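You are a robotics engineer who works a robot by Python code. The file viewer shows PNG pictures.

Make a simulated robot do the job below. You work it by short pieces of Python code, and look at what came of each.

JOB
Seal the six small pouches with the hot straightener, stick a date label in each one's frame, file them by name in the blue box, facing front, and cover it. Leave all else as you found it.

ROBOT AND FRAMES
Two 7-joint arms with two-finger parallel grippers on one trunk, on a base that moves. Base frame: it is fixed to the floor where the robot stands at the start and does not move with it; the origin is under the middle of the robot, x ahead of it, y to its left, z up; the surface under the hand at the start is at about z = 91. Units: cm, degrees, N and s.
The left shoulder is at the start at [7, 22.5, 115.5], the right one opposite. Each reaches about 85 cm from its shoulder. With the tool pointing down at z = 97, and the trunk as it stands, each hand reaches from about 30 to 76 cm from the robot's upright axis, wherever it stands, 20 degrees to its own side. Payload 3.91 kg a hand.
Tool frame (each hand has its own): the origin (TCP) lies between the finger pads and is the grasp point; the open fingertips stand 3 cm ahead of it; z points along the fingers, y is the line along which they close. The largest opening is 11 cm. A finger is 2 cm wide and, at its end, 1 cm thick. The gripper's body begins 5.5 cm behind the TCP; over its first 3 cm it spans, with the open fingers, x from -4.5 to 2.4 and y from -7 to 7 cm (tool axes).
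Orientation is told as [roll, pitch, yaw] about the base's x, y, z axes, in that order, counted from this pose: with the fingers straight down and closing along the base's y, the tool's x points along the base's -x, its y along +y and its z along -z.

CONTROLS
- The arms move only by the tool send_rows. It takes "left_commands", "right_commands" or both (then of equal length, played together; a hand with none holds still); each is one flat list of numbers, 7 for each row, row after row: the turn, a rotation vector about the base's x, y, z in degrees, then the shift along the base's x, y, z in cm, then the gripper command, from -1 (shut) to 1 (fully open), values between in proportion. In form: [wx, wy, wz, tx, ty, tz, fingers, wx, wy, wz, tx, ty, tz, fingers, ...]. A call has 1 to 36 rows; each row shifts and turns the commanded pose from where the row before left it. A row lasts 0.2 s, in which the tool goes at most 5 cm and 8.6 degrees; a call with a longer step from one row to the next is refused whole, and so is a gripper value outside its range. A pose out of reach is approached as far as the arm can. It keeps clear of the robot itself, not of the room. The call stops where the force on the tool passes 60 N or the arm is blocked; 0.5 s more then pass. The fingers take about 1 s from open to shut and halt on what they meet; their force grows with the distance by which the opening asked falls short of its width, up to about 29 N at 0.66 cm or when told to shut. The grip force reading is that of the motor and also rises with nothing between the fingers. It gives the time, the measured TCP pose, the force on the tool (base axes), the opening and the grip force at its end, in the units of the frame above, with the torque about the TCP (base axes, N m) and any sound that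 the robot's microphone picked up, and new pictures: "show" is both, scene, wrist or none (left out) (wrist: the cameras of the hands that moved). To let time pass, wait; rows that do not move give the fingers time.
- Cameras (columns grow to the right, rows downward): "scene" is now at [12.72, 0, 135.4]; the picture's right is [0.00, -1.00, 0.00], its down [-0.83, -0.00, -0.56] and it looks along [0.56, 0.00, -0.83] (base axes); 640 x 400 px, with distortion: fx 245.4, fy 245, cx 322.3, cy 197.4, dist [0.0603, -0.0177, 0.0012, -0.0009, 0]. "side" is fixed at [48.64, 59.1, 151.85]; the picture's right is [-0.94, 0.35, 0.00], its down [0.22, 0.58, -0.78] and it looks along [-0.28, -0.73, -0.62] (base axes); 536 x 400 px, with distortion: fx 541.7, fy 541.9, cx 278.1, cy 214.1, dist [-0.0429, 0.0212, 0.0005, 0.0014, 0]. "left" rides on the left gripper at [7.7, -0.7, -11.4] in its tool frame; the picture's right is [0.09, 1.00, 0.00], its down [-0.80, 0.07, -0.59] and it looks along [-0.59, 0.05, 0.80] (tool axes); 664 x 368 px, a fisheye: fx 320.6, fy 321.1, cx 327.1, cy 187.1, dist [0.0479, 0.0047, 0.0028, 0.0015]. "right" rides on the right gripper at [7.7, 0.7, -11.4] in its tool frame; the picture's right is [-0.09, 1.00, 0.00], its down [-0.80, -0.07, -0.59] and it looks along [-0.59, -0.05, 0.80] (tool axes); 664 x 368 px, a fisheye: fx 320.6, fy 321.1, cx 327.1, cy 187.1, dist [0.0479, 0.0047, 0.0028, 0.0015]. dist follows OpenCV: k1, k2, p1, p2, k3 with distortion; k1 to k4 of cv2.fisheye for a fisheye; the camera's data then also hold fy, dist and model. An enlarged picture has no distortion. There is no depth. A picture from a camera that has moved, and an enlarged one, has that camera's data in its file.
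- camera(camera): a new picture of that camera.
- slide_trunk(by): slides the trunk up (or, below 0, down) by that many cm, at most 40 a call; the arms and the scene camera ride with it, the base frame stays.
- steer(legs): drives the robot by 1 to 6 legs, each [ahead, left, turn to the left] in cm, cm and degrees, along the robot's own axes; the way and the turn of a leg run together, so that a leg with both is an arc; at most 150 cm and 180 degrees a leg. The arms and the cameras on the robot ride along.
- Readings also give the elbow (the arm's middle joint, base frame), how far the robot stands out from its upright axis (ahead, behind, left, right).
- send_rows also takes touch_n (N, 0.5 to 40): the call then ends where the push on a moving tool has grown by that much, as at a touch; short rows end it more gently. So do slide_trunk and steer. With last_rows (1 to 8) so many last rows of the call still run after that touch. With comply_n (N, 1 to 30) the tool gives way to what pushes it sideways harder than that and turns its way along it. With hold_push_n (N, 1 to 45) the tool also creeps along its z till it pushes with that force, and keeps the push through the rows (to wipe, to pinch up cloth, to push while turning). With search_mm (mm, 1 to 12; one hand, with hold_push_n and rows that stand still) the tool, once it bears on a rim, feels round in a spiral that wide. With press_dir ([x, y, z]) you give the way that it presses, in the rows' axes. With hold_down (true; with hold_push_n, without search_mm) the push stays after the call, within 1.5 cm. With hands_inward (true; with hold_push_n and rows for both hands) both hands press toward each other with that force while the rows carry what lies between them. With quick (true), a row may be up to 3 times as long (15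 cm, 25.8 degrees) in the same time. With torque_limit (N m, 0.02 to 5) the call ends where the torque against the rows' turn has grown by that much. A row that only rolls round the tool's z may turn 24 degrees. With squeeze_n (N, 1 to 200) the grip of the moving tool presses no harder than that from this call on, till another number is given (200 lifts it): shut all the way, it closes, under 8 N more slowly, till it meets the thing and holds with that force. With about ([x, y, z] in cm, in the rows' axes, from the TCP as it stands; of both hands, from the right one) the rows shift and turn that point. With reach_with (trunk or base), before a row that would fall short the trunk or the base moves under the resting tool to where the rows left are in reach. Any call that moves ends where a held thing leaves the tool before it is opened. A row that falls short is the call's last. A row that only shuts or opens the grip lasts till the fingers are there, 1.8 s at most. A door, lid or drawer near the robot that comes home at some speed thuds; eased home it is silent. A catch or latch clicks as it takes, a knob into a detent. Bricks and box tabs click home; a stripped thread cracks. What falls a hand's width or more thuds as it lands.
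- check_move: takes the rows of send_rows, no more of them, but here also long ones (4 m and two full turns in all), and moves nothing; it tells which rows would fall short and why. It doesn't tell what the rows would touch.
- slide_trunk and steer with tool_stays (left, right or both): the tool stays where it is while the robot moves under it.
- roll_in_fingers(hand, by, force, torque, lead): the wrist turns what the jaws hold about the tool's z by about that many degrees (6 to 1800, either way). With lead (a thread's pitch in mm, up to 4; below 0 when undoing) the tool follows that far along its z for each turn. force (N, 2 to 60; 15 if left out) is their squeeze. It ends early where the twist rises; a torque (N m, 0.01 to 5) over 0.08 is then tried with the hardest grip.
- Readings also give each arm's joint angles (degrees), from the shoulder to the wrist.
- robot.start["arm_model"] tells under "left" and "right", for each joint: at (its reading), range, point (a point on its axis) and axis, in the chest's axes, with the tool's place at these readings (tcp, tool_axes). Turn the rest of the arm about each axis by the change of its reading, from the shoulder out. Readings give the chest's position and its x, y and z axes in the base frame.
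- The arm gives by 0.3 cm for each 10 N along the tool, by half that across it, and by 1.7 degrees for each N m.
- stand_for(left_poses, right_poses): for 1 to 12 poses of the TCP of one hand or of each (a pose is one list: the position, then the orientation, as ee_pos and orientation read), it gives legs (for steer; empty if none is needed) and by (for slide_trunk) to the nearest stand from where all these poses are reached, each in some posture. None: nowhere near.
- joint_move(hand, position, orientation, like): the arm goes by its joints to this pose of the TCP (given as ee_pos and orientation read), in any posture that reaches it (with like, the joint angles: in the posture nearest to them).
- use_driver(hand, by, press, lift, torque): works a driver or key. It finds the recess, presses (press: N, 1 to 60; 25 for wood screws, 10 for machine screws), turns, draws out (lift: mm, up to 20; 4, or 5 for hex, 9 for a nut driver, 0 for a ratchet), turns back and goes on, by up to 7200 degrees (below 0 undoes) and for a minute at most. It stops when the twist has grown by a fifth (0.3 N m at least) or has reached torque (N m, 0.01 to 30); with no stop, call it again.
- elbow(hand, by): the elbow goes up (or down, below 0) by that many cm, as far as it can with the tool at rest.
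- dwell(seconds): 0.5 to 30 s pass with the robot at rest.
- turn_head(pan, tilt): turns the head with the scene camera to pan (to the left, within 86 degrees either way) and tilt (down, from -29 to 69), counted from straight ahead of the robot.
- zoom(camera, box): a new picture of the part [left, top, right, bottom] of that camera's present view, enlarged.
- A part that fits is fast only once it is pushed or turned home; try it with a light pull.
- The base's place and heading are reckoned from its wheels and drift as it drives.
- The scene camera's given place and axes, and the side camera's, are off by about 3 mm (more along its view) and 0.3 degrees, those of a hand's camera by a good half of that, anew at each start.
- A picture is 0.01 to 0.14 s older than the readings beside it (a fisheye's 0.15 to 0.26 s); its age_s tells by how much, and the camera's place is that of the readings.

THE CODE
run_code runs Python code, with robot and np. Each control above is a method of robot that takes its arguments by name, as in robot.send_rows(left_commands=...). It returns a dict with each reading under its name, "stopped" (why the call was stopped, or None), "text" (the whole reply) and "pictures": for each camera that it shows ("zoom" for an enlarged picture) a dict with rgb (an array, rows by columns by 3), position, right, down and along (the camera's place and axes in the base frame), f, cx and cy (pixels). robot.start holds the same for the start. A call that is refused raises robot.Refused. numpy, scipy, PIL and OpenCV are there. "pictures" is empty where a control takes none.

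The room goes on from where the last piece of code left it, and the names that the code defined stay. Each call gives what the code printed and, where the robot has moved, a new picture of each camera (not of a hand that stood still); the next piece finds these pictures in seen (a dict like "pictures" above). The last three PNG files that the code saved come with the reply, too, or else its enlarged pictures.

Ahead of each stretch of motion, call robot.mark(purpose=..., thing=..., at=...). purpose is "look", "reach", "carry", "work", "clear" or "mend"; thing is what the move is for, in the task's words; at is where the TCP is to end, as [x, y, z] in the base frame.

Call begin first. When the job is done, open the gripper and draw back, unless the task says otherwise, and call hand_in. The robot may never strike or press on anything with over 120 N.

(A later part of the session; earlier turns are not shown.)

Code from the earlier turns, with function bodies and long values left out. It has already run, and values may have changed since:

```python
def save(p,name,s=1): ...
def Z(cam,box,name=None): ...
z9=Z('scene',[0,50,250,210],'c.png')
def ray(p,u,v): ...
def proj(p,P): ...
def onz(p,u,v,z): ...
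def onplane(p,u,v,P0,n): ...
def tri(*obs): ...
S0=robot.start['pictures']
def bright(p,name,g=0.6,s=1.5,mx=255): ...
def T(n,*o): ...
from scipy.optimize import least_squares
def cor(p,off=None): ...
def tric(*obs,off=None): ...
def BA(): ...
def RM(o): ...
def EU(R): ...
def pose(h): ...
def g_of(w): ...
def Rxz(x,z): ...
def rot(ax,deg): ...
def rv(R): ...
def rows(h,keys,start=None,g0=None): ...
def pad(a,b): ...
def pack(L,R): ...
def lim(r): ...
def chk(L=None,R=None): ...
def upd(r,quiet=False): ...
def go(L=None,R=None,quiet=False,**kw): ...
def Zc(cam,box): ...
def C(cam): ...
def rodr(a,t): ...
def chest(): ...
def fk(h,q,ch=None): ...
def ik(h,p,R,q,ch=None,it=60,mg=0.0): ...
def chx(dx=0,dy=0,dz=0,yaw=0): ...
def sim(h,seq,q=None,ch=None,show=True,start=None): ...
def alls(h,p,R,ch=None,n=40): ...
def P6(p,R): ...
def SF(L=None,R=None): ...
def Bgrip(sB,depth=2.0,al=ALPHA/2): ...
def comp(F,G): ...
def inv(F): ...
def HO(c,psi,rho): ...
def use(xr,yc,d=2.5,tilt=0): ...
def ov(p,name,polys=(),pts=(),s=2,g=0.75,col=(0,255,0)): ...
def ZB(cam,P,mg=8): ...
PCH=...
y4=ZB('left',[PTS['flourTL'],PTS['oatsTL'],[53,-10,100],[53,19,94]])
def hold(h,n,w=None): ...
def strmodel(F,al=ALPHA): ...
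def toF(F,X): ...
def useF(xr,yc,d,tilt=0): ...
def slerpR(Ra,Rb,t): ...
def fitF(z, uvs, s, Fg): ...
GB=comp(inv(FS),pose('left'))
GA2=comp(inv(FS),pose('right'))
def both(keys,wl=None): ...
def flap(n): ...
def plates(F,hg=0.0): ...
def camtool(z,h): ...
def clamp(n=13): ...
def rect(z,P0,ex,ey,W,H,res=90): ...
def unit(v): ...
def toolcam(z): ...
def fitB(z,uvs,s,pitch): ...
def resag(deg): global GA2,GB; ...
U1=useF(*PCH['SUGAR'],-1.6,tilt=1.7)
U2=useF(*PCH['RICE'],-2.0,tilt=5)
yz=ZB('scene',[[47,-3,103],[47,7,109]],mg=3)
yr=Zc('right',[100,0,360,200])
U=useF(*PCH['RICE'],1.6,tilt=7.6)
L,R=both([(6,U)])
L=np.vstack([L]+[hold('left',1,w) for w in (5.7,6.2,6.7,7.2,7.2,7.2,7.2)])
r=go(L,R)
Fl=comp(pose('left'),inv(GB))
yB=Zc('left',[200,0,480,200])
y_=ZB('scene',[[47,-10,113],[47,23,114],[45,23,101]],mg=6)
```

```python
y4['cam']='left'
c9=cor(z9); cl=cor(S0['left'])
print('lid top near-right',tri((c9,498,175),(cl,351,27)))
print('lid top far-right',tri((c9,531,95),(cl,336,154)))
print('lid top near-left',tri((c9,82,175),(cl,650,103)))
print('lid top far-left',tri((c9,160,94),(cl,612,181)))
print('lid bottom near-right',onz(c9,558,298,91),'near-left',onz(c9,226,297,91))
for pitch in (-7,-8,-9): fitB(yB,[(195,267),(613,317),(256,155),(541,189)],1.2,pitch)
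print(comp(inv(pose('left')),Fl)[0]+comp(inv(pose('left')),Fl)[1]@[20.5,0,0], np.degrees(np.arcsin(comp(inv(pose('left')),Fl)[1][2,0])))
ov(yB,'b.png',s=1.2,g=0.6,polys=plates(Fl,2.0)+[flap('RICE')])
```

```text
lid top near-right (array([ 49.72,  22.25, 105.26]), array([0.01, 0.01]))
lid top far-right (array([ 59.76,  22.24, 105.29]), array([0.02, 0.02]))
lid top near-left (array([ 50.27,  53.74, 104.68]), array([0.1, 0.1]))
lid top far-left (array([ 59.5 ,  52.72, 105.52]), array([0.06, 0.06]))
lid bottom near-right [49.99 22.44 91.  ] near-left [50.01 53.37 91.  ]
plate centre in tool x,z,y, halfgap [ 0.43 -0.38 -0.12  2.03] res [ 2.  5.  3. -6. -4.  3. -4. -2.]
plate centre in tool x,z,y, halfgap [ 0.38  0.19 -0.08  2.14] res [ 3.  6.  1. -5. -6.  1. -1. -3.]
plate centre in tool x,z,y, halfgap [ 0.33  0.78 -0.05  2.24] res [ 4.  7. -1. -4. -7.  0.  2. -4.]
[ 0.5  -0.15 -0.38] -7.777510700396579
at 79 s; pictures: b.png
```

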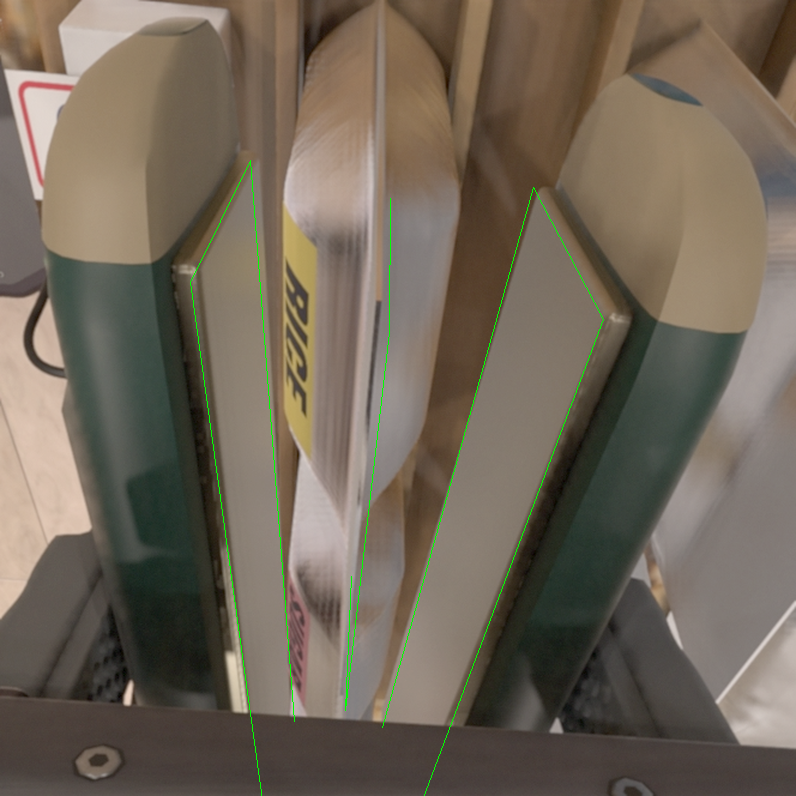

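```python
U=useF(47.1,13.5,2.95,tilt=8)
L,R=both([(3,U)])
L=np.vstack([L,hold('left',1,0),hold('left',2,0)])
go(L,R)
yB=Zc('left',[230,0,450,200]); ov(yB,'b.png',s=1.2,g=0.6)
r=upd(robot.dwell(seconds=3.0))
r=go(np.vstack([hold('left',1,w) for w in (3.8,4.4,5.4,6.4,7.3)]))
```

```text
t 83.2 stopped: None
  left [47.06, 13.02, 107.41] [-0.5, -15.7, -89.9] F [-3.3, -0.7, 0.4] M [0.06, 0.06, 0.25] w 3.99 gf 28.3 q [122.0, 47.2, -124.4, 109.1, -59.4, 24.9, 62.8]
  right [47.08, -6.64, 106.64] [0.3, -6.6, 89.2] F [0.7, 2.0, -2.5] M [-0.04, 0.38, -0.11] w 3.96 gf 29.0 q [112.6, 20.0, -111.6, 99.1, -66.4, 20.1, 80.9]
  > left joints allow a turn about the tool's z of: [240.0, -110.0]
  > right joints allow a turn about the tool's z of: [90.0, -270.0]
  > heard: click
t 86.2 stopped: None
  left [47.27, 12.91, 107.41] [-0.9, -15.8, -90.2] F [-3.3, -1.2, 0.0] M [0.04, 0.11, 0.16] w 3.99 gf 28.1 q [122.0, 46.9, -124.4, 108.7, -59.5, 25.2, 62.6]
  right [47.06, -6.67, 106.63] [0.5, -6.6, 88.9] F [0.2, 2.2, -1.9] M [-0.08, 0.35, -0.15] w 3.96 gf 28.8 q [112.6, 20.0, -111.6, 99.0, -66.6, 20.2, 81.0]
t 87.7 stopped: None
  left [47.29, 12.91, 107.41] [-0.9, -16.0, -90.2] F [0.0, -1.3, -1.8] M [0.0, 0.03, 0.0] w 7.3 gf 1.4 q [121.9, 47.2, -124.4, 108.8, -59.4, 25.2, 62.5]
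  right [47.13, -6.68, 106.63] [-0.2, -6.0, 89.3] F [-0.1, 1.5, -3.5] M [-0.29, -0.04, -0.02] w 4.05 gf 29.6 q [112.8, 19.8, -111.6, 99.4, -66.6, 19.5, 81.2]
  > left joints allow a turn about the tool's z of: [240.0, -110.0]
at 88 s; pictures: scene, right, left, side, b.png
```

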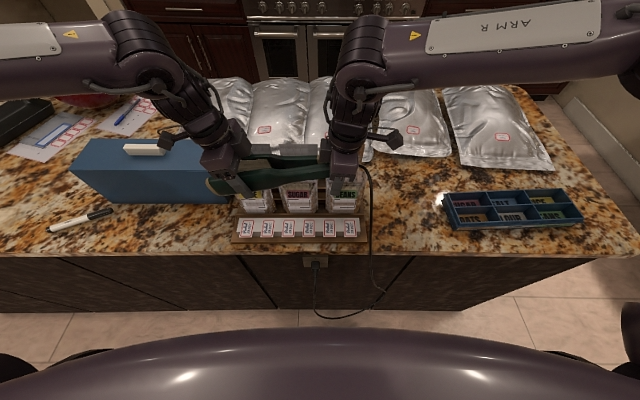

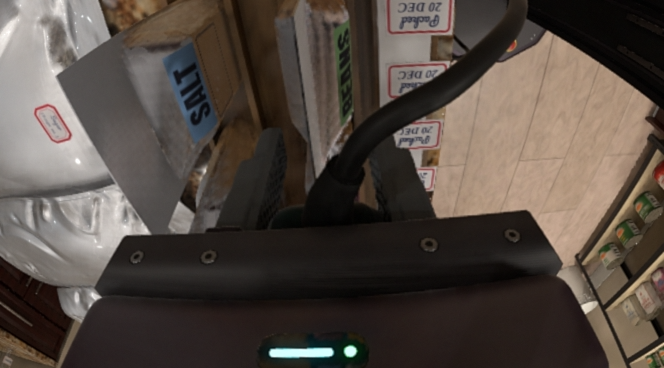

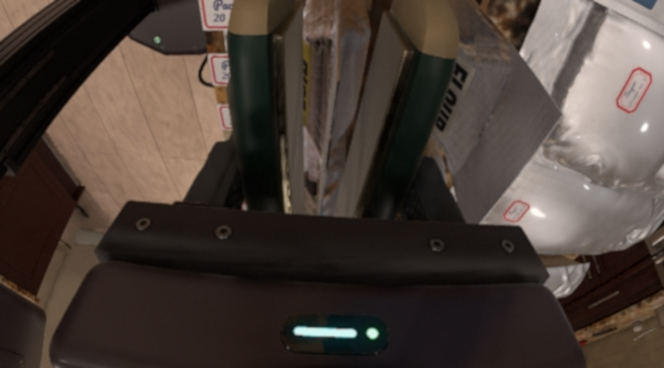

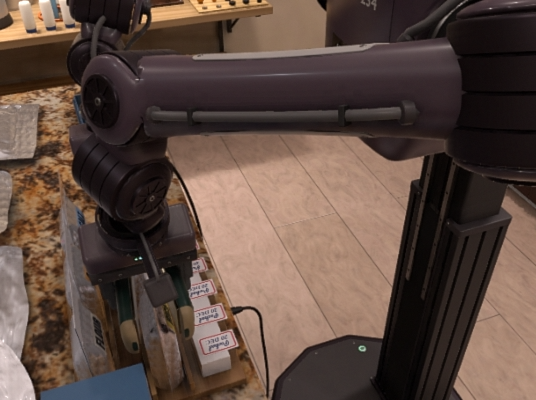

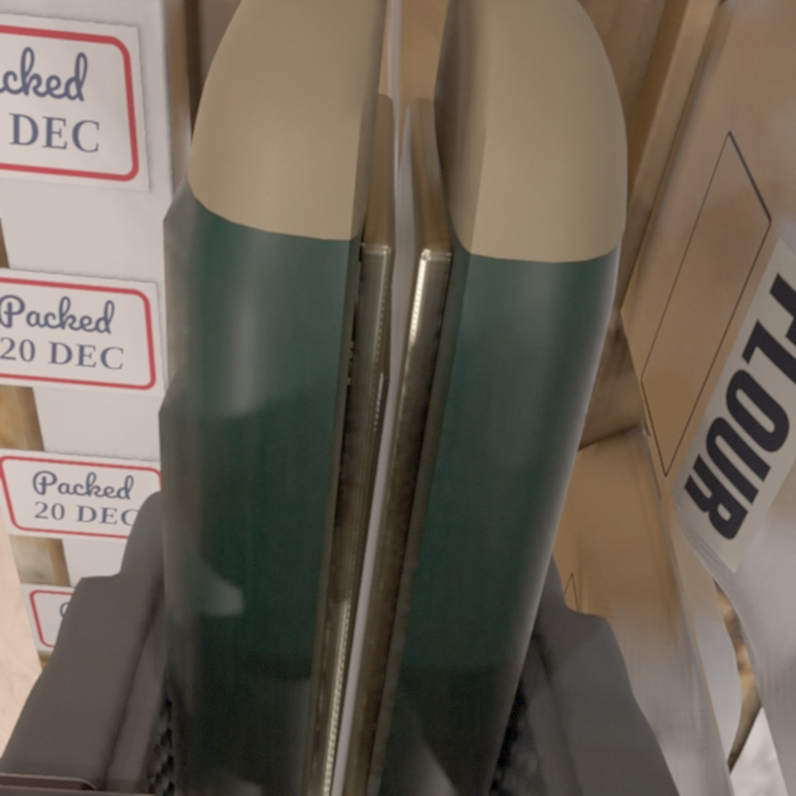

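```python
yB=Zc('left',[260,0,400,140]); ov(yB,'b.png',s=1.2,g=0.6)
U1=useF(47.15,13.45,-2.9,tilt=8); U2=useF(55.5,13.45,-3.1,tilt=8)
for U_ in (U1,U2):
    for G_ in (GB,GA2):
        p,R_=comp(U_,G_); print(p+3*R_[:,2])
robot.mark(purpose='carry',thing='hot straightener, to the FLOUR pouch',at=[float(v) for v in comp(U2,GB)[0]])
L,R=both([(7,U1),(8,U2)]); chk(L,R)
```

```text
[ 47.26  12.04 110.43]
[ 47.04  -6.44 109.41]
[ 55.61  12.04 110.63]
[ 55.39  -6.44 109.61]
rows (15, np.float64(0.1), np.float64(1.5)) (15, np.float64(0.1), np.float64(1.5))
every row is in reach
at 88 s; pictures: scene, side, b.png
```

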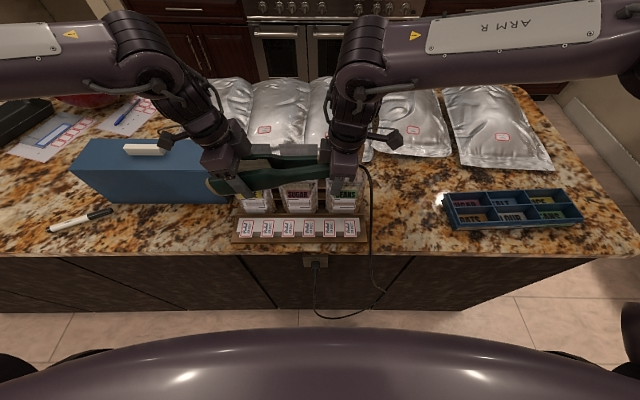

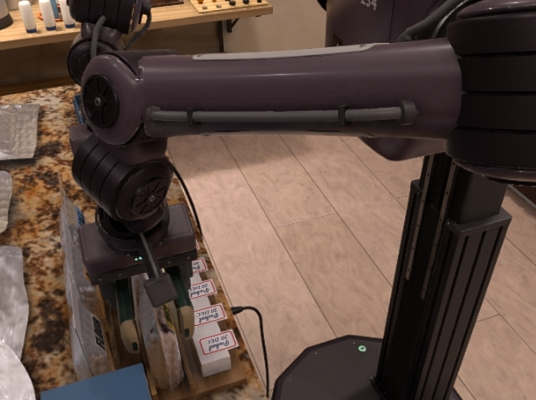

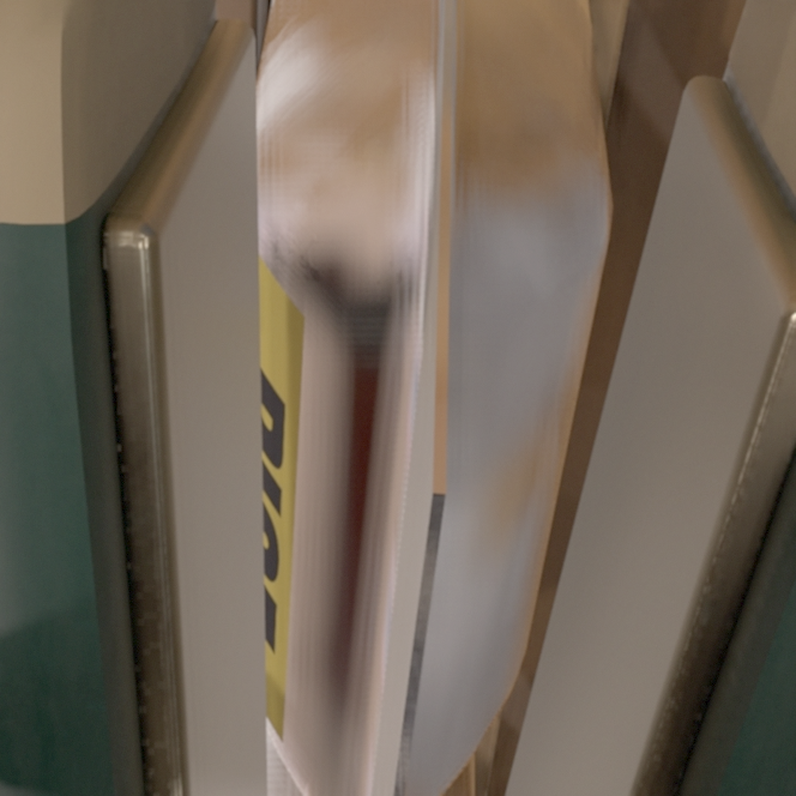

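```python
go(L,R)
y_=ZB('scene',[[47,-15,104],[47,19,111],[45,19,97]],mg=6); ov(y_,'a.png',g=0.75)
yz=ZB('scene',[[47,8,103],[47,18.5,109]],mg=3); ov(yz,'b.png',g=0.8)
```

```text
t 91.2 stopped: None
  left [55.78, 12.54, 113.43] [-0.3, -15.3, -90.6] F [-1.2, -0.5, -0.4] M [0.0, -0.03, 0.07] w 7.33 gf 1.9 q [123.1, 34.2, -123.3, 86.1, -64.9, 37.7, 53.5]
  right [55.5, -6.95, 112.33] [0.5, -5.8, 89.2] F [0.8, 0.3, -3.3] M [-0.43, -0.05, -0.2] w 4.05 gf 29.4 q [116.9, 10.8, -114.8, 75.4, -72.0, 33.1, 65.9]
  > left joints allow a turn about the tool's z of: [240.0, -120.0]
  > right joints allow a turn about the tool's z of: [110.0, -260.0]
at 91 s; pictures: scene, right, left, side, a.png, b.png
```

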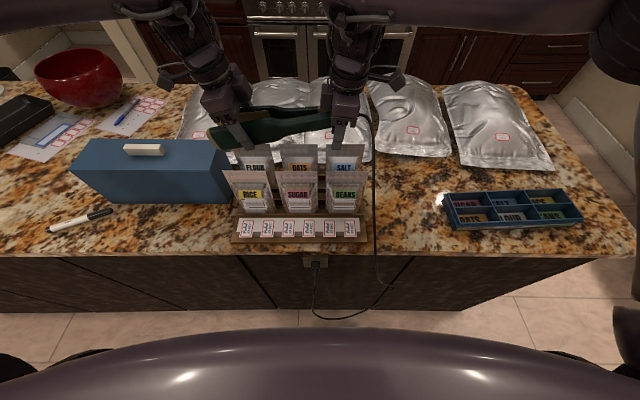

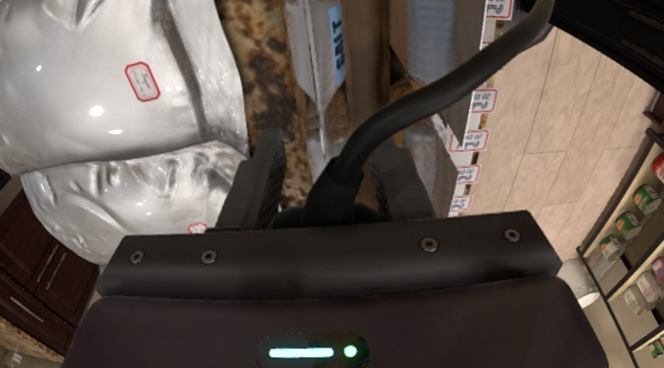

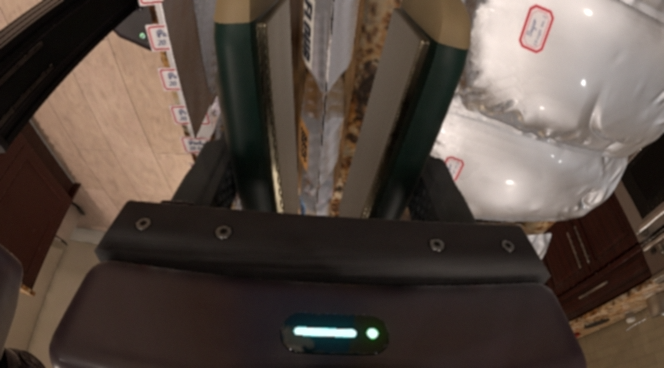

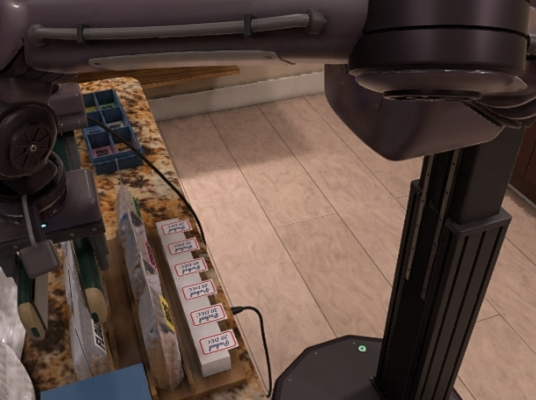

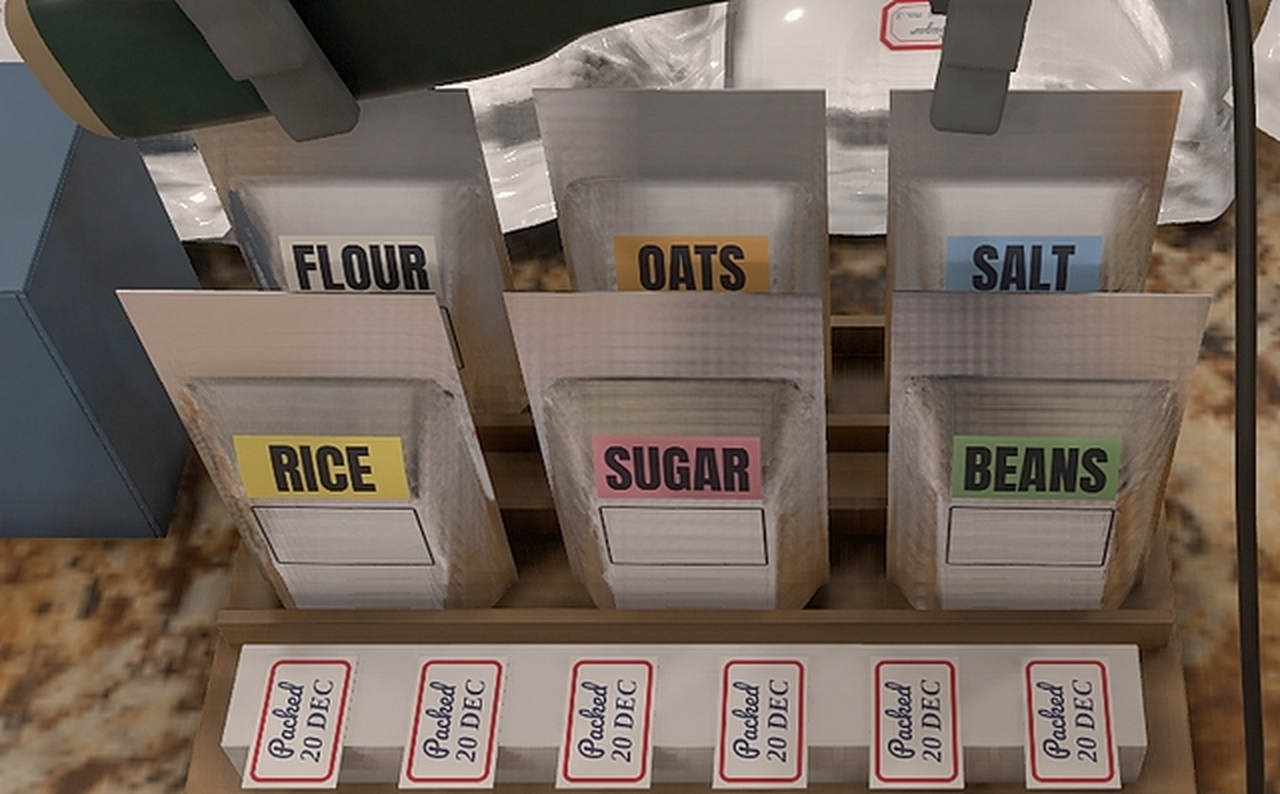

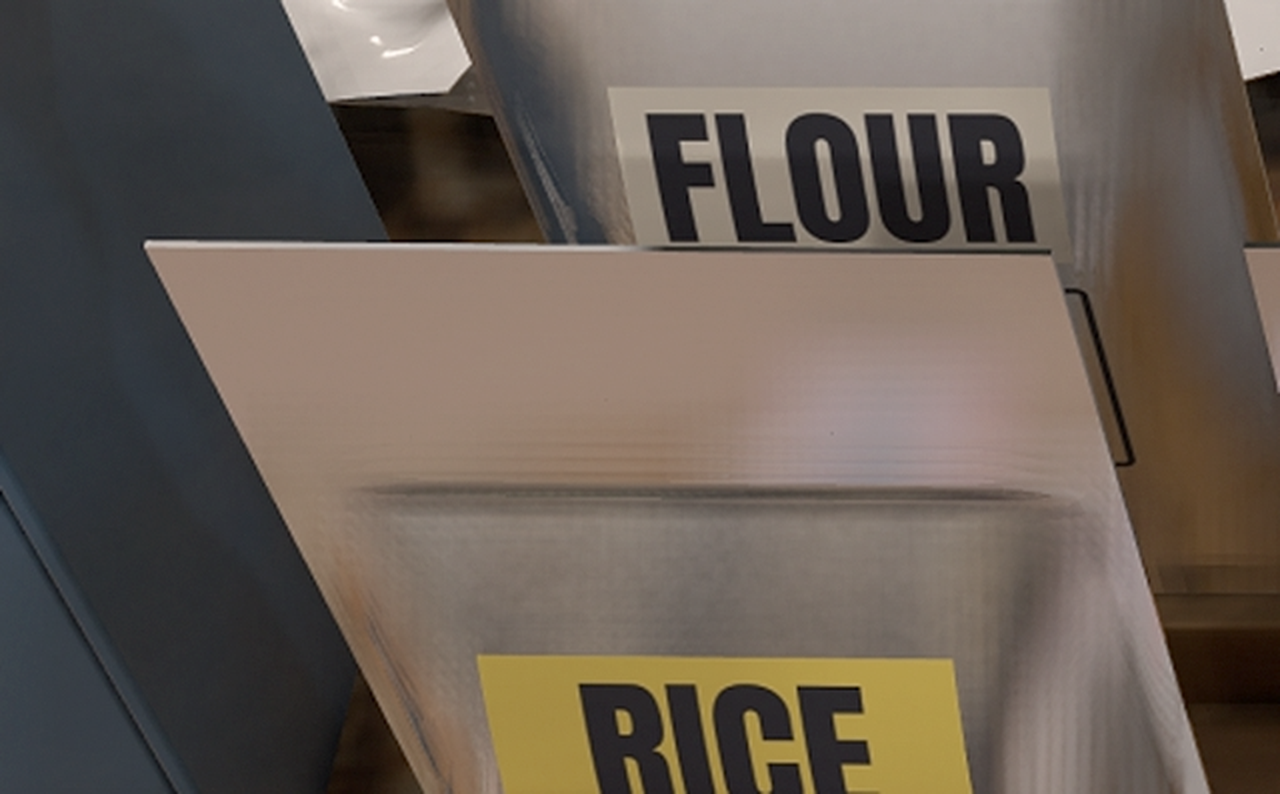

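```python
a=Zc('left',[110,0,260,170]); ov(a,'a.png',s=1.3,g=0.6)
b=Zc('right',[370,0,520,220]); ov(b,'b.png',s=1.3,g=0.6)
c=Zc('side',[0,120,240,400]); ov(c,'c.png',s=2,g=0.7)
```

```text
at 91 s; pictures: a.png, b.png, c.png
```

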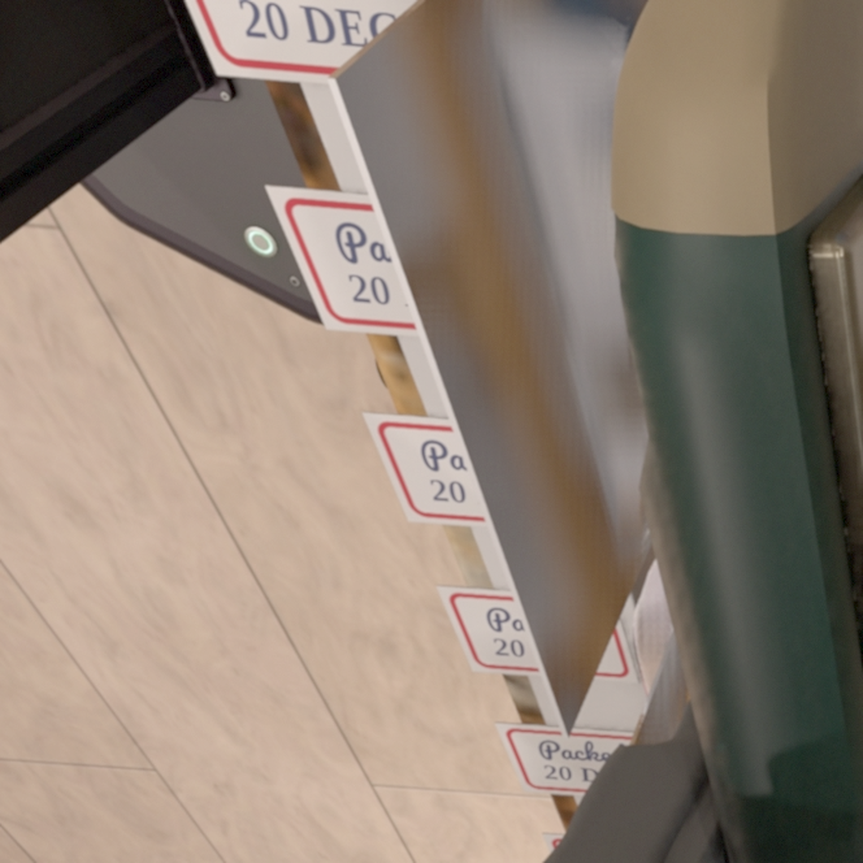

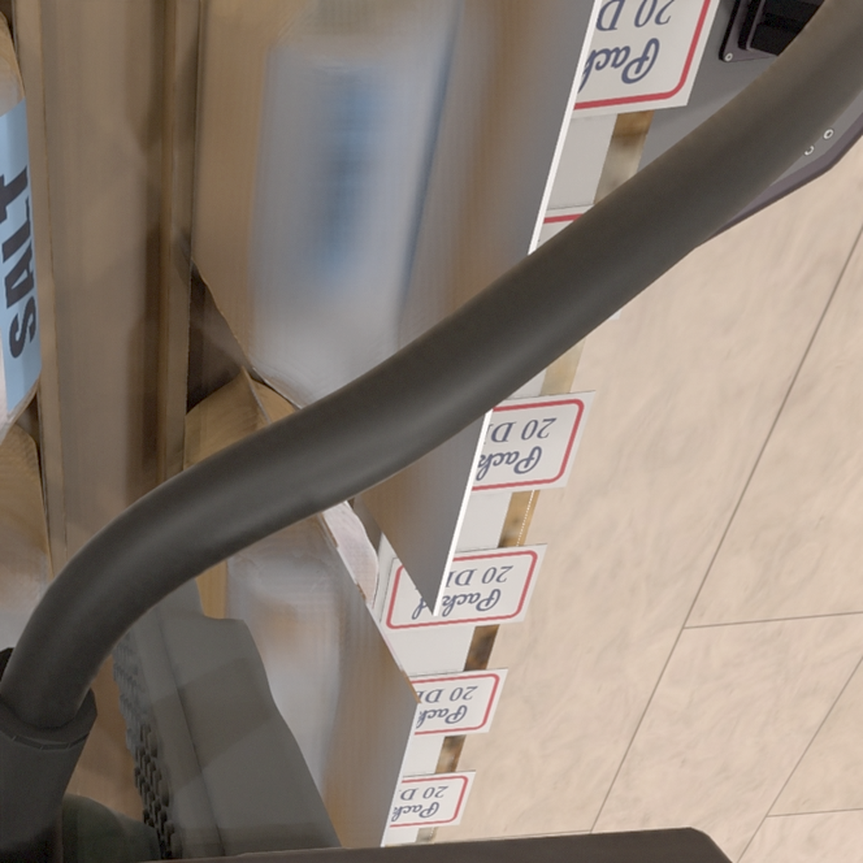

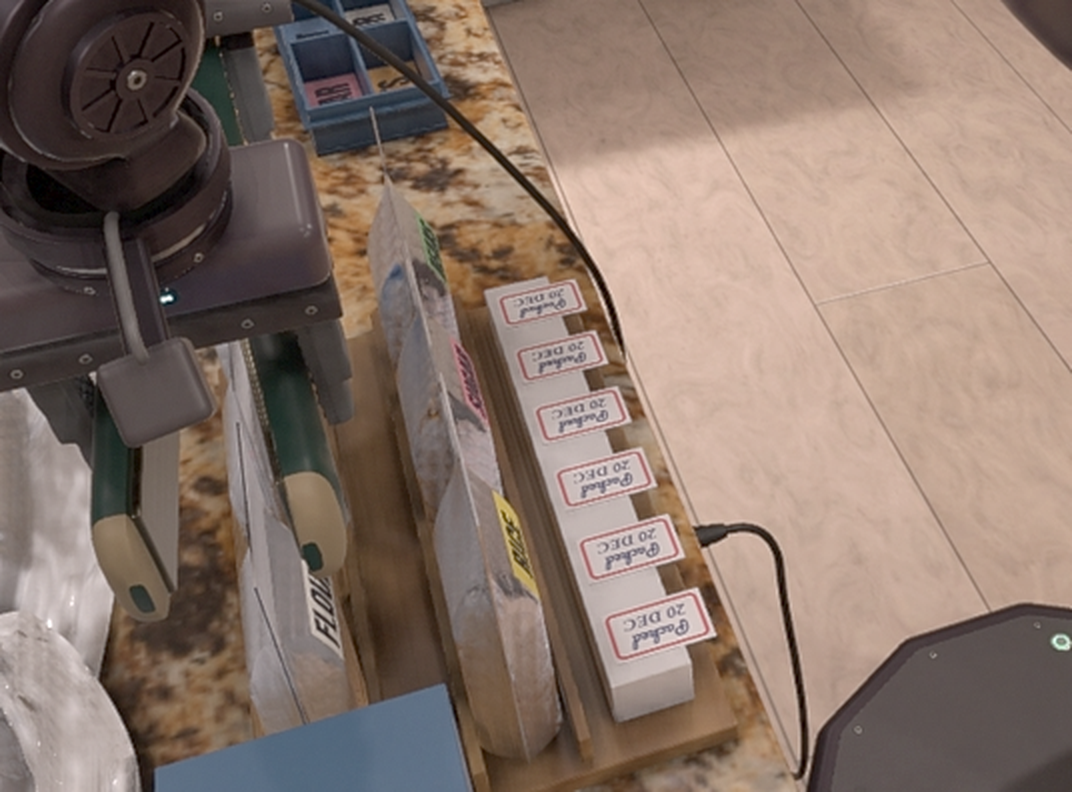

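```python
def flat(G):
    x=G[1][:,0].copy(); z=G[1][:,2].copy(); x[2]=0; z[2]=0; p=G[0].copy(); p[2]=0; return p,Rxz(x,z)
GB=flat(GB); GA2=flat(GA2)
def seal(n,d,tilt,secs,dx=0,dy=0.15,nrows=7,pre=None):
    x,yc=PCH[n]; U=useF(x+dx,yc+dy,d,tilt=tilt)
    robot.mark(purpose='work',thing='seal the %s pouch'%n,at=[float(v) for v in comp(U,GB)[0]])
    L,R=both((pre or [])+[(nrows,U)])
    L=np.vstack([L,hold('left',1,7.3),hold('left',1,0),hold('left',2,0)])
    go(L,R); Fl=comp(pose('left'),inv(GB))
    z=ZB('scene',[[x,yc-9,103],[x,yc+9,113],[x-2,yc+9,99]],mg=6); ov(z,'a.png',g=0.6,s=1.6,polys=plates(Fl)+[flap(n)])
    upd(robot.dwell(seconds=secs-1.2),True)
    go(np.vstack([hold('left',1,w) for w in (3.8,4.4,5.4,6.4,7.3)]))
seal('FLOUR',2.95,7.5,4.8)
U1=useF(55.56,13.45,-1.7,tilt=7.5); U2=useF(55.56,2.3,-2.0,tilt=1)
robot.mark(purpose='carry',thing='hot straightener, to the OATS pouch',at=[float(v) for v in comp(U2,GB)[0]])
L,R=both([(6,U1),(9,U2)]); go(L,R)
Fl=comp(pose('left'),inv(GB))
y_=ZB('scene',[[55,-15,104],[55,19,115],[52,19,101]],mg=6); ov(y_,'b.png',g=0.7,polys=plates(Fl,2.0))
yB=Zc('left',[200,0,480,200]); ov(yB,'c.png',s=1.2,g=0.6,polys=plates(Fl,2.0)+[flap('OATS')])
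```

```text
t 95.3 stopped: None
  left [55.38, 13.02, 108.05] [-0.1, -15.2, -89.9] F [-2.8, 0.5, 4.2] M [0.05, 0.05, 0.03] w 4.06 gf 28.5 q [117.7, 35.8, -124.6, 88.3, -59.5, 31.8, 55.5]
  right [55.51, -6.61, 106.51] [0.3, -7.4, 90.0] F [1.5, -0.4, -2.1] M [-0.01, 0.2, -0.26] w 3.93 gf 29.1 q [111.0, 11.6, -116.9, 76.8, -65.2, 28.2, 67.5]
  > left joints allow a turn about the tool's z of: [240.0, -130.0]
  > right joints allow a turn about the tool's z of: [110.0, -260.0]
  > heard: click
t 102.2 stopped: None
  left [55.36, 12.98, 108.06] [0.0, -15.4, -89.7] F [0.5, -0.5, -1.2] M [0.0, 0.02, 0.04] w 7.26 gf 2.0 q [117.7, 36.1, -124.4, 88.6, -59.6, 31.7, 55.7]
  right [55.47, -6.63, 106.6] [0.2, -6.7, 90.3] F [-0.2, 0.4, -3.4] M [-0.25, -0.07, -0.04] w 4.03 gf 28.9 q [111.3, 11.1, -117.0, 76.8, -65.7, 28.0, 67.3]
  > left joints allow a turn about the tool's z of: [240.0, -120.0]
t 106.2 stopped: None
  left [55.7, 1.6, 111.88] [0.0, -9.0, -90.3] F [-2.4, 0.3, -0.1] M [-0.02, 0.02, 0.02] w 7.33 gf 1.3 q [118.7, 17.0, -118.3, 80.8, -65.9, 33.8, 65.6]
  right [55.46, -17.99, 108.95] [-0.1, -13.2, 89.4] F [1.5, -0.9, -4.9] M [-0.54, -0.04, -0.32] w 4.05 gf 28.8 q [115.1, 32.4, -117.9, 87.1, -65.0, 28.9, 57.8]
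  > left joints allow a turn about the tool's z of: [260.0, -110.0]
  > right joints allow a turn about the tool's z of: [120.0, -240.0]
at 106 s; pictures: scene, right, left, side, a.png, b.png, c.png
```

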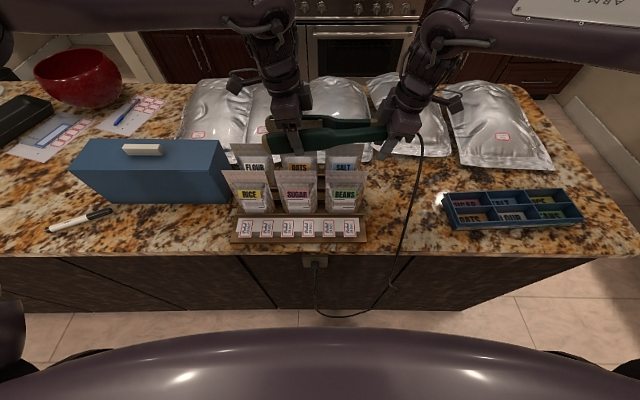

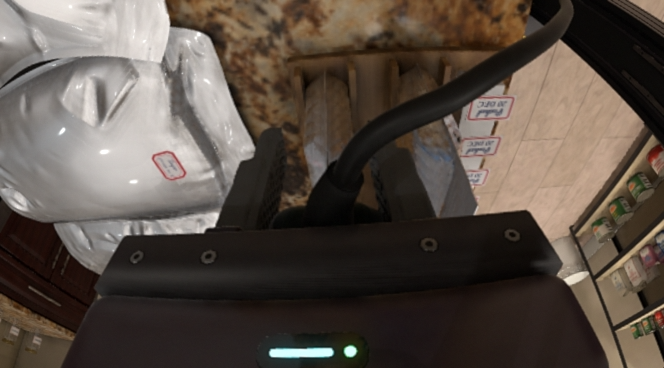

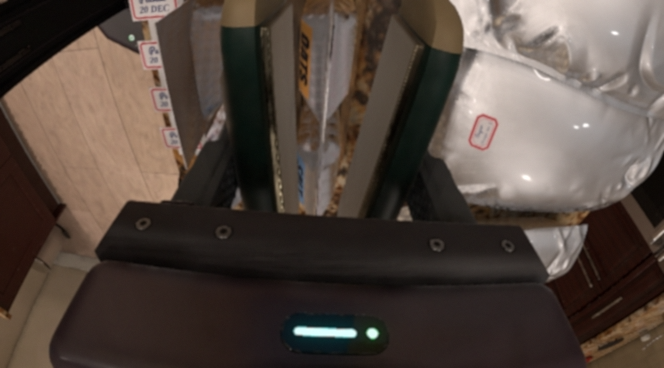

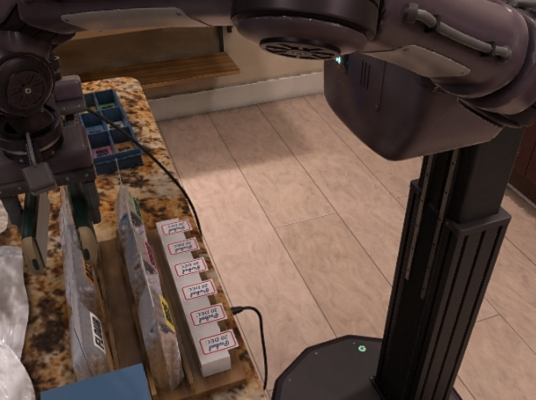

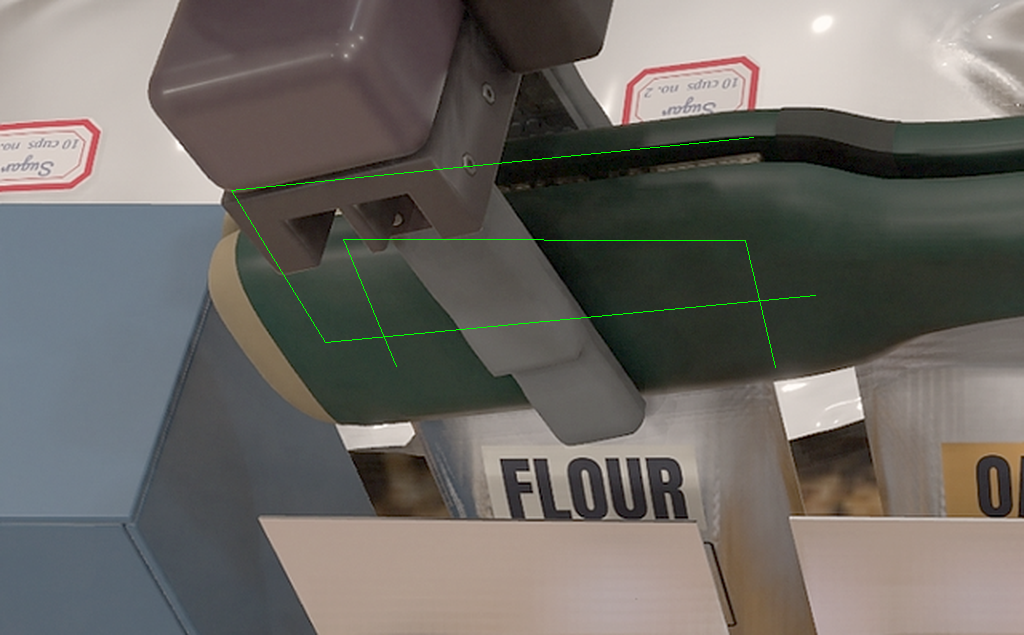

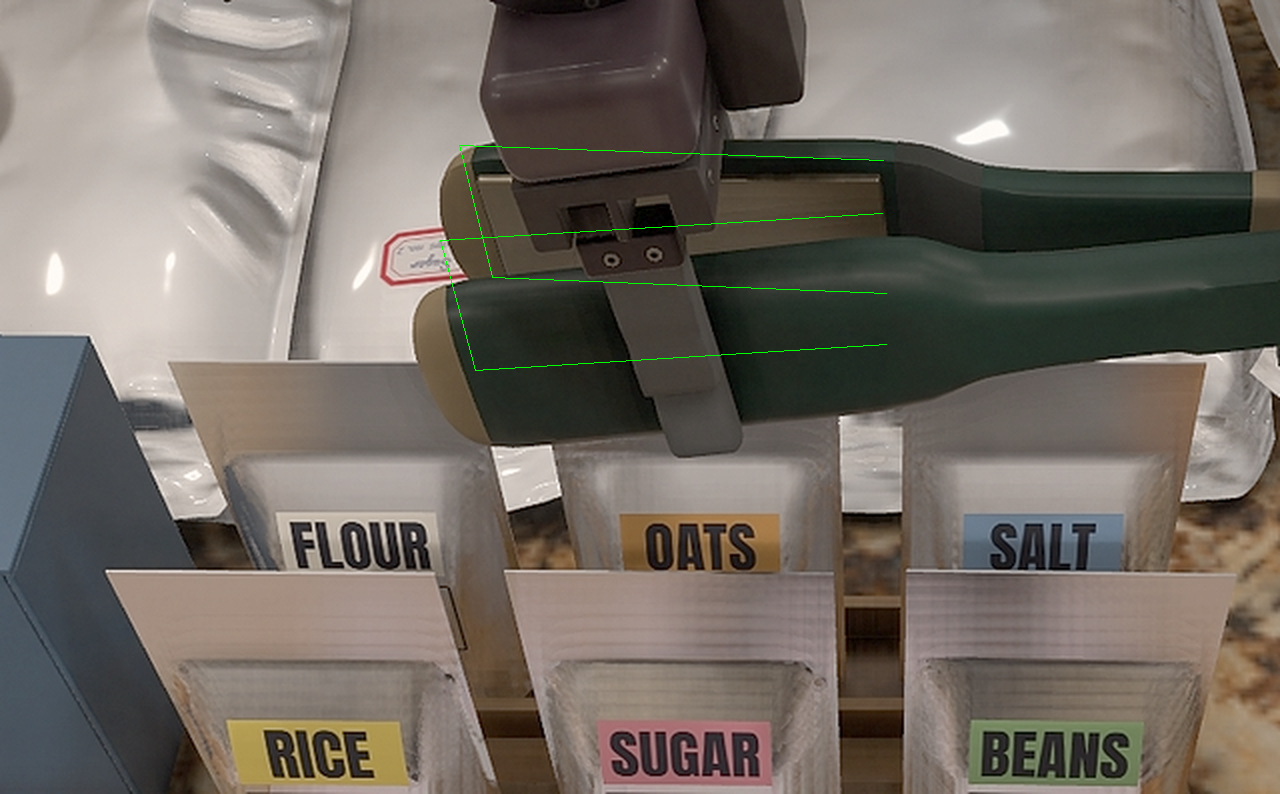

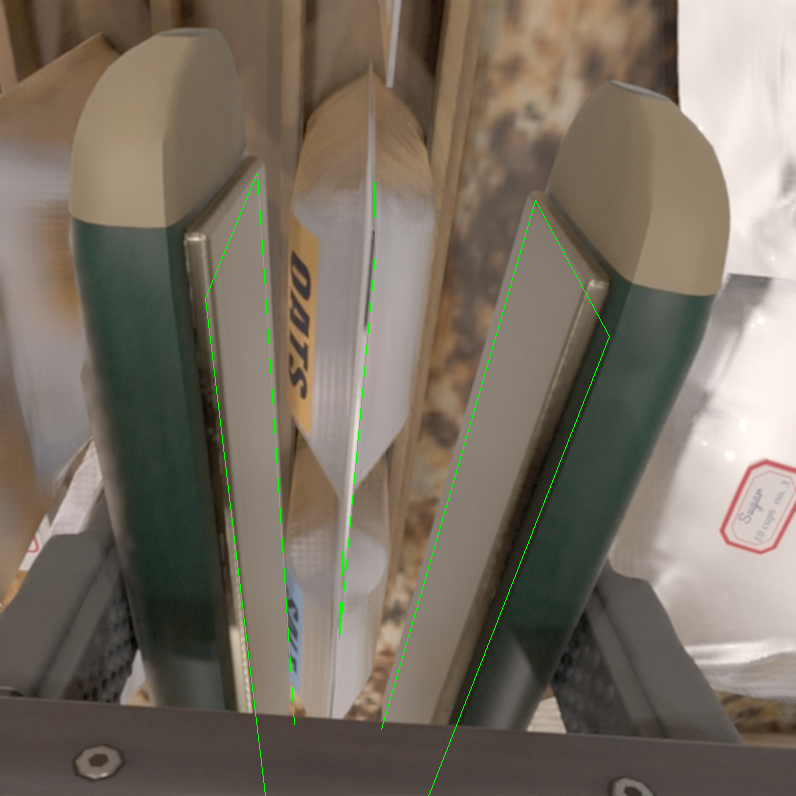

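```python
def fitsag(z,uvs,s):
    zt=toolcam(z); Fl=inv(GB)
    def model(x):
        F=comp(Fl,(np.array([x[1],0,x[3]]),rot('z',-x[0]))); return np.array([F[0]+F[1]@np.array([26.5,w,sg*x[2]]) for w in (2.4,-2.4) for sg in (-1,1)])
    o=least_squares(lambda x:np.r_[(proj(zt,model(x))*s-np.array(uvs)).ravel(),x[1]*10],[0,0,2,0]); print('sag deg, ds, halfgap, du',o.x,'res',o.fun.round(0)); return o.x
fitsag(yB,[(205,237),(592,285),(263,161),(533,194)],1.2)
```

```text
sag deg, ds, halfgap, du [ 3.21 -0.31  2.16 -0.09] res [ 5.  6.  5. -5. -8.  2. -6. -3. -3.]
at 106 s; pictures: none, as the robot has not moved
```

```python
resag(2.6); print(GB[0])
GB_old=GB; GB=(np.array([20.3,-1.7,0]),GB[1])
x,yc=PCH['OATS']; U=useF(x,yc+0.2,3.05,tilt=0)
robot.mark(purpose='work',thing='seal the OATS pouch',at=[float(v) for v in comp(U,GB)[0]])
L=np.vstack([hold('left',1,8.9),rows('left',[(7,*comp(U,GB),8.9)],g0=g_of(8.9))]); R=np.vstack([hold('right',1),rows('right',[(7,*comp(U,GA2),None)])])
L=np.vstack([L,hold('left',2,8.9)])
r=go(L,R); print(r['right_mean force'])
Fl=comp(pose('left'),inv(GB))
y_=ZB('scene',[[55,-15,104],[55,12,113],[52,12,101]],mg=6); ov(y_,'b.png',g=0.7,polys=plates(Fl,2.7)+[flap('OATS')])
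yB=Zc('left',[170,0,520,200]); ov(yB,'c.png',s=1.2,g=0.6,polys=plates(Fl,2.7)+[flap('OATS')])
```

```text
[19.94  0.6   0.  ]
t 109.5 stopped: None
  left [55.76, 2.15, 106.07] [-0.1, -4.8, -90.4] F [-0.4, -0.3, -0.3] M [0.01, 0.0, -0.01] w 8.93 gf 0.1 q [114.2, 14.0, -122.2, 80.4, -63.0, 29.1, 67.0]
  right [55.64, -16.9, 103.72] [0.1, -16.6, 90.3] F [0.1, -0.5, -3.4] M [-0.53, -0.05, -0.03] w 4.05 gf 28.5 q [109.0, 32.7, -119.3, 86.6, -57.4, 26.3, 57.6]
  > left joints allow a turn about the tool's z of: [250.0, -110.0]
  > right joints allow a turn about the tool's z of: [130.0, -240.0]
[-0.38, 0.21, -4.1]
at 110 s; pictures: scene, right, left, side, b.png, c.png
```

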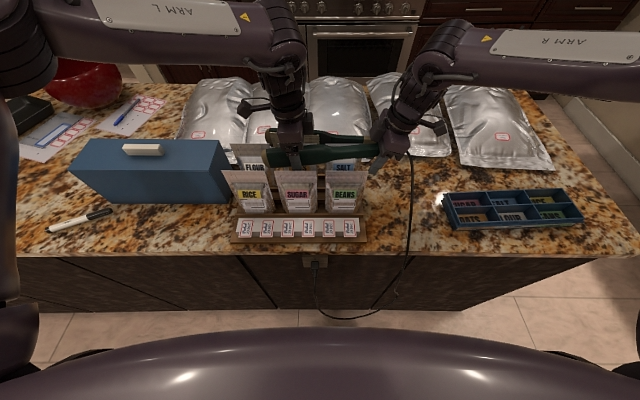

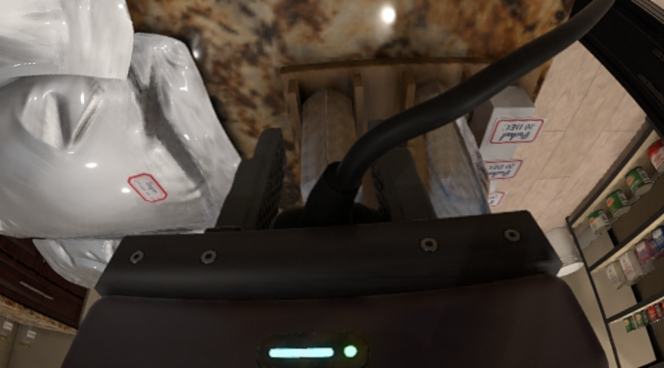

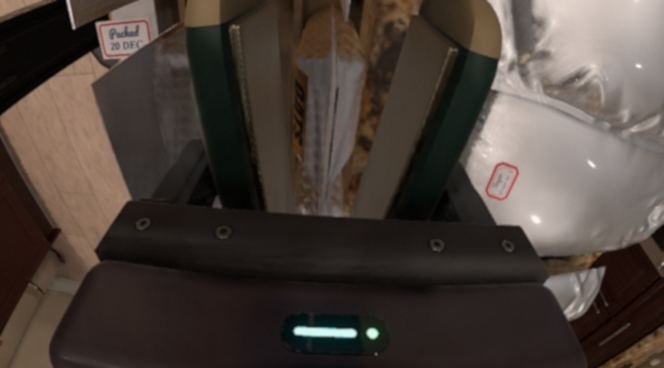

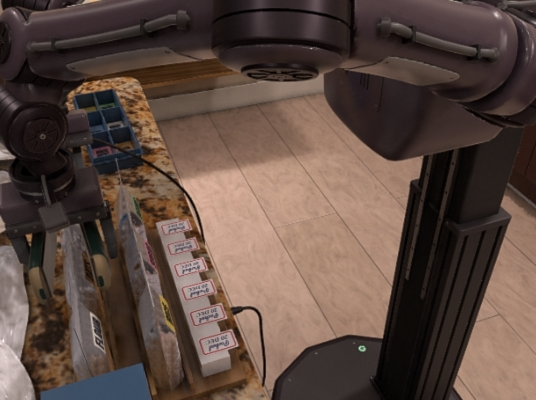

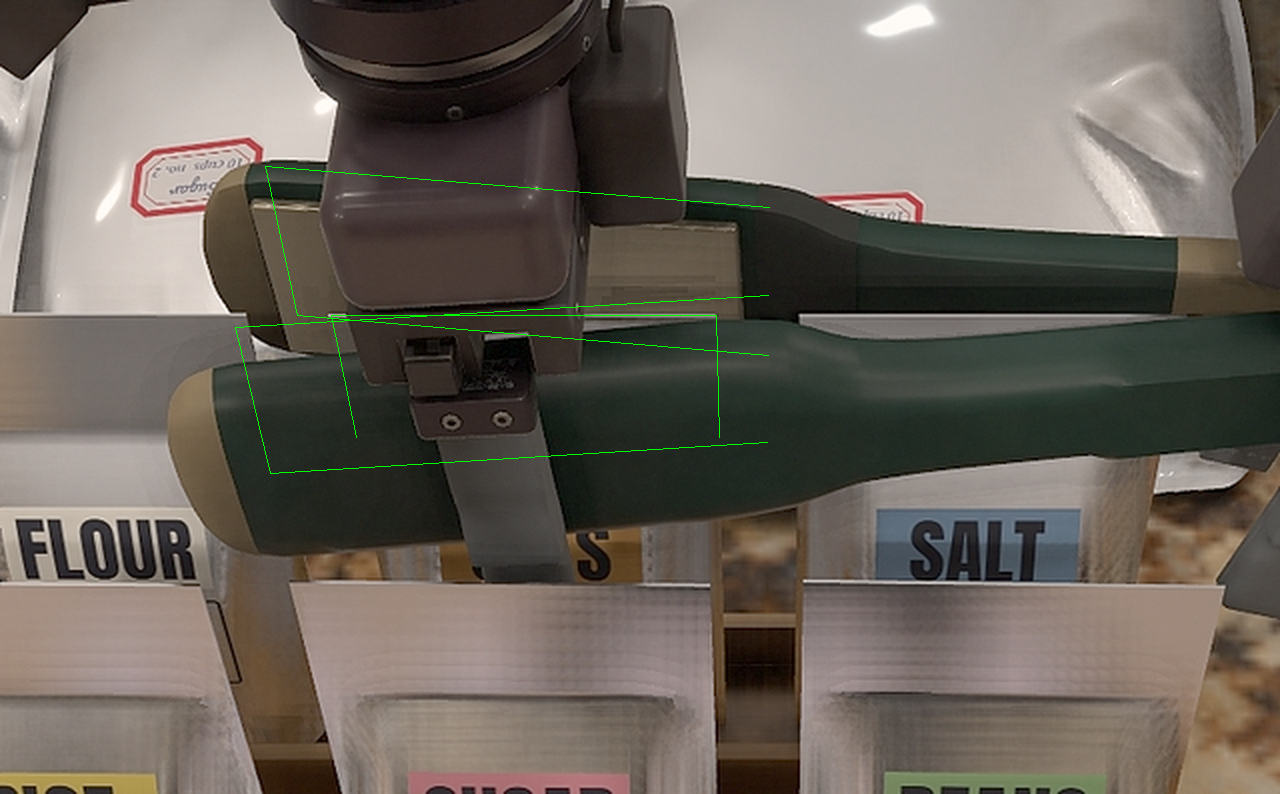

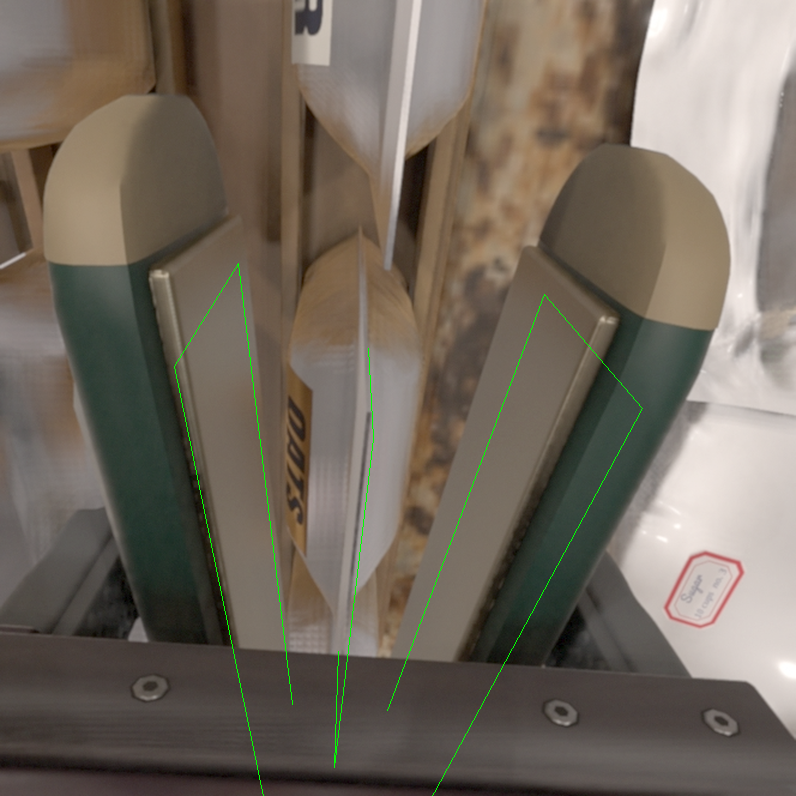

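```python
def fit2(obs,F):
    # obs: (picture, scale, point (s,w,side), uv)
    def model(x): return comp(F,(np.array([x[1],x[4],x[3]]),rot('z',-x[0])))
    def res(x):
        G=model(x); r=[]
        for z,s,(s_,w,sg),uv in obs:
            o,d=ray(z,uv[0]/s,uv[1]/s); X=G[0]+G[1]@np.array([s_,w,sg*x[2]*s_/26.5]); r+=list(np.cross(X-o,d))
        return np.r_[r,x[4]*0.5]
    o=least_squares(res,[0,0,2,0,0]); print('sag,ds,halfgap,du,dw',o.x,'rms',np.sqrt((o.fun**2).mean()).round(2)); return model(o.x)
obs=[(yB,1.2,(26.5,2.4,-1),(169,272)),(yB,1.2,(26.5,2.4,1),(602,319)),(yB,1.2,(26.5,-2.4,-1),(238,220)),(yB,1.2,(26.5,-2.4,1),(526,248)),
     (y_,2,(26.5,2.4,1),(254,205)),(y_,2,(14.5,2.4,1),(738,228))]
Fm=fit2(obs,Fl); print(Fm[0],Fm[0]+Fm[1]@[20.5,0,0])
Ga=comp(inv(Fm),pose('right')); zz=Ga[1][:,2]; print('A in straightener frame',Ga[0],zz,'pad centre at w=0: s=',Ga[0][0]-Ga[0][1]*zz[0]/zz[1],'depth z_tool',-Ga[0][1]/zz[1])
yr=Zc('right',[250,120,410,240]); ov(yr,'a.png',s=1.3,g=0.45)
ys=ZB('scene',[Fm[0]+[0,6,4],Fm[0]+[0,-6,-8]],mg=3); ov(ys,'b.png',g=0.5,pts=[Fm[0]])
```

```text
sag,ds,halfgap,du,dw [ 2.42  0.56  2.66 -0.21  0.06] rms 0.07
[ 55.41 -17.6  107.7 ] [ 55.55   2.89 106.98]
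A in straightener frame [ 0.84 -3.96  0.23] [ 0.32 -0.95 -0.  ] pad centre at w=0: s= -0.49516221092858625 depth z_tool -4.175838128054614
at 110 s; pictures: a.png, b.png
```

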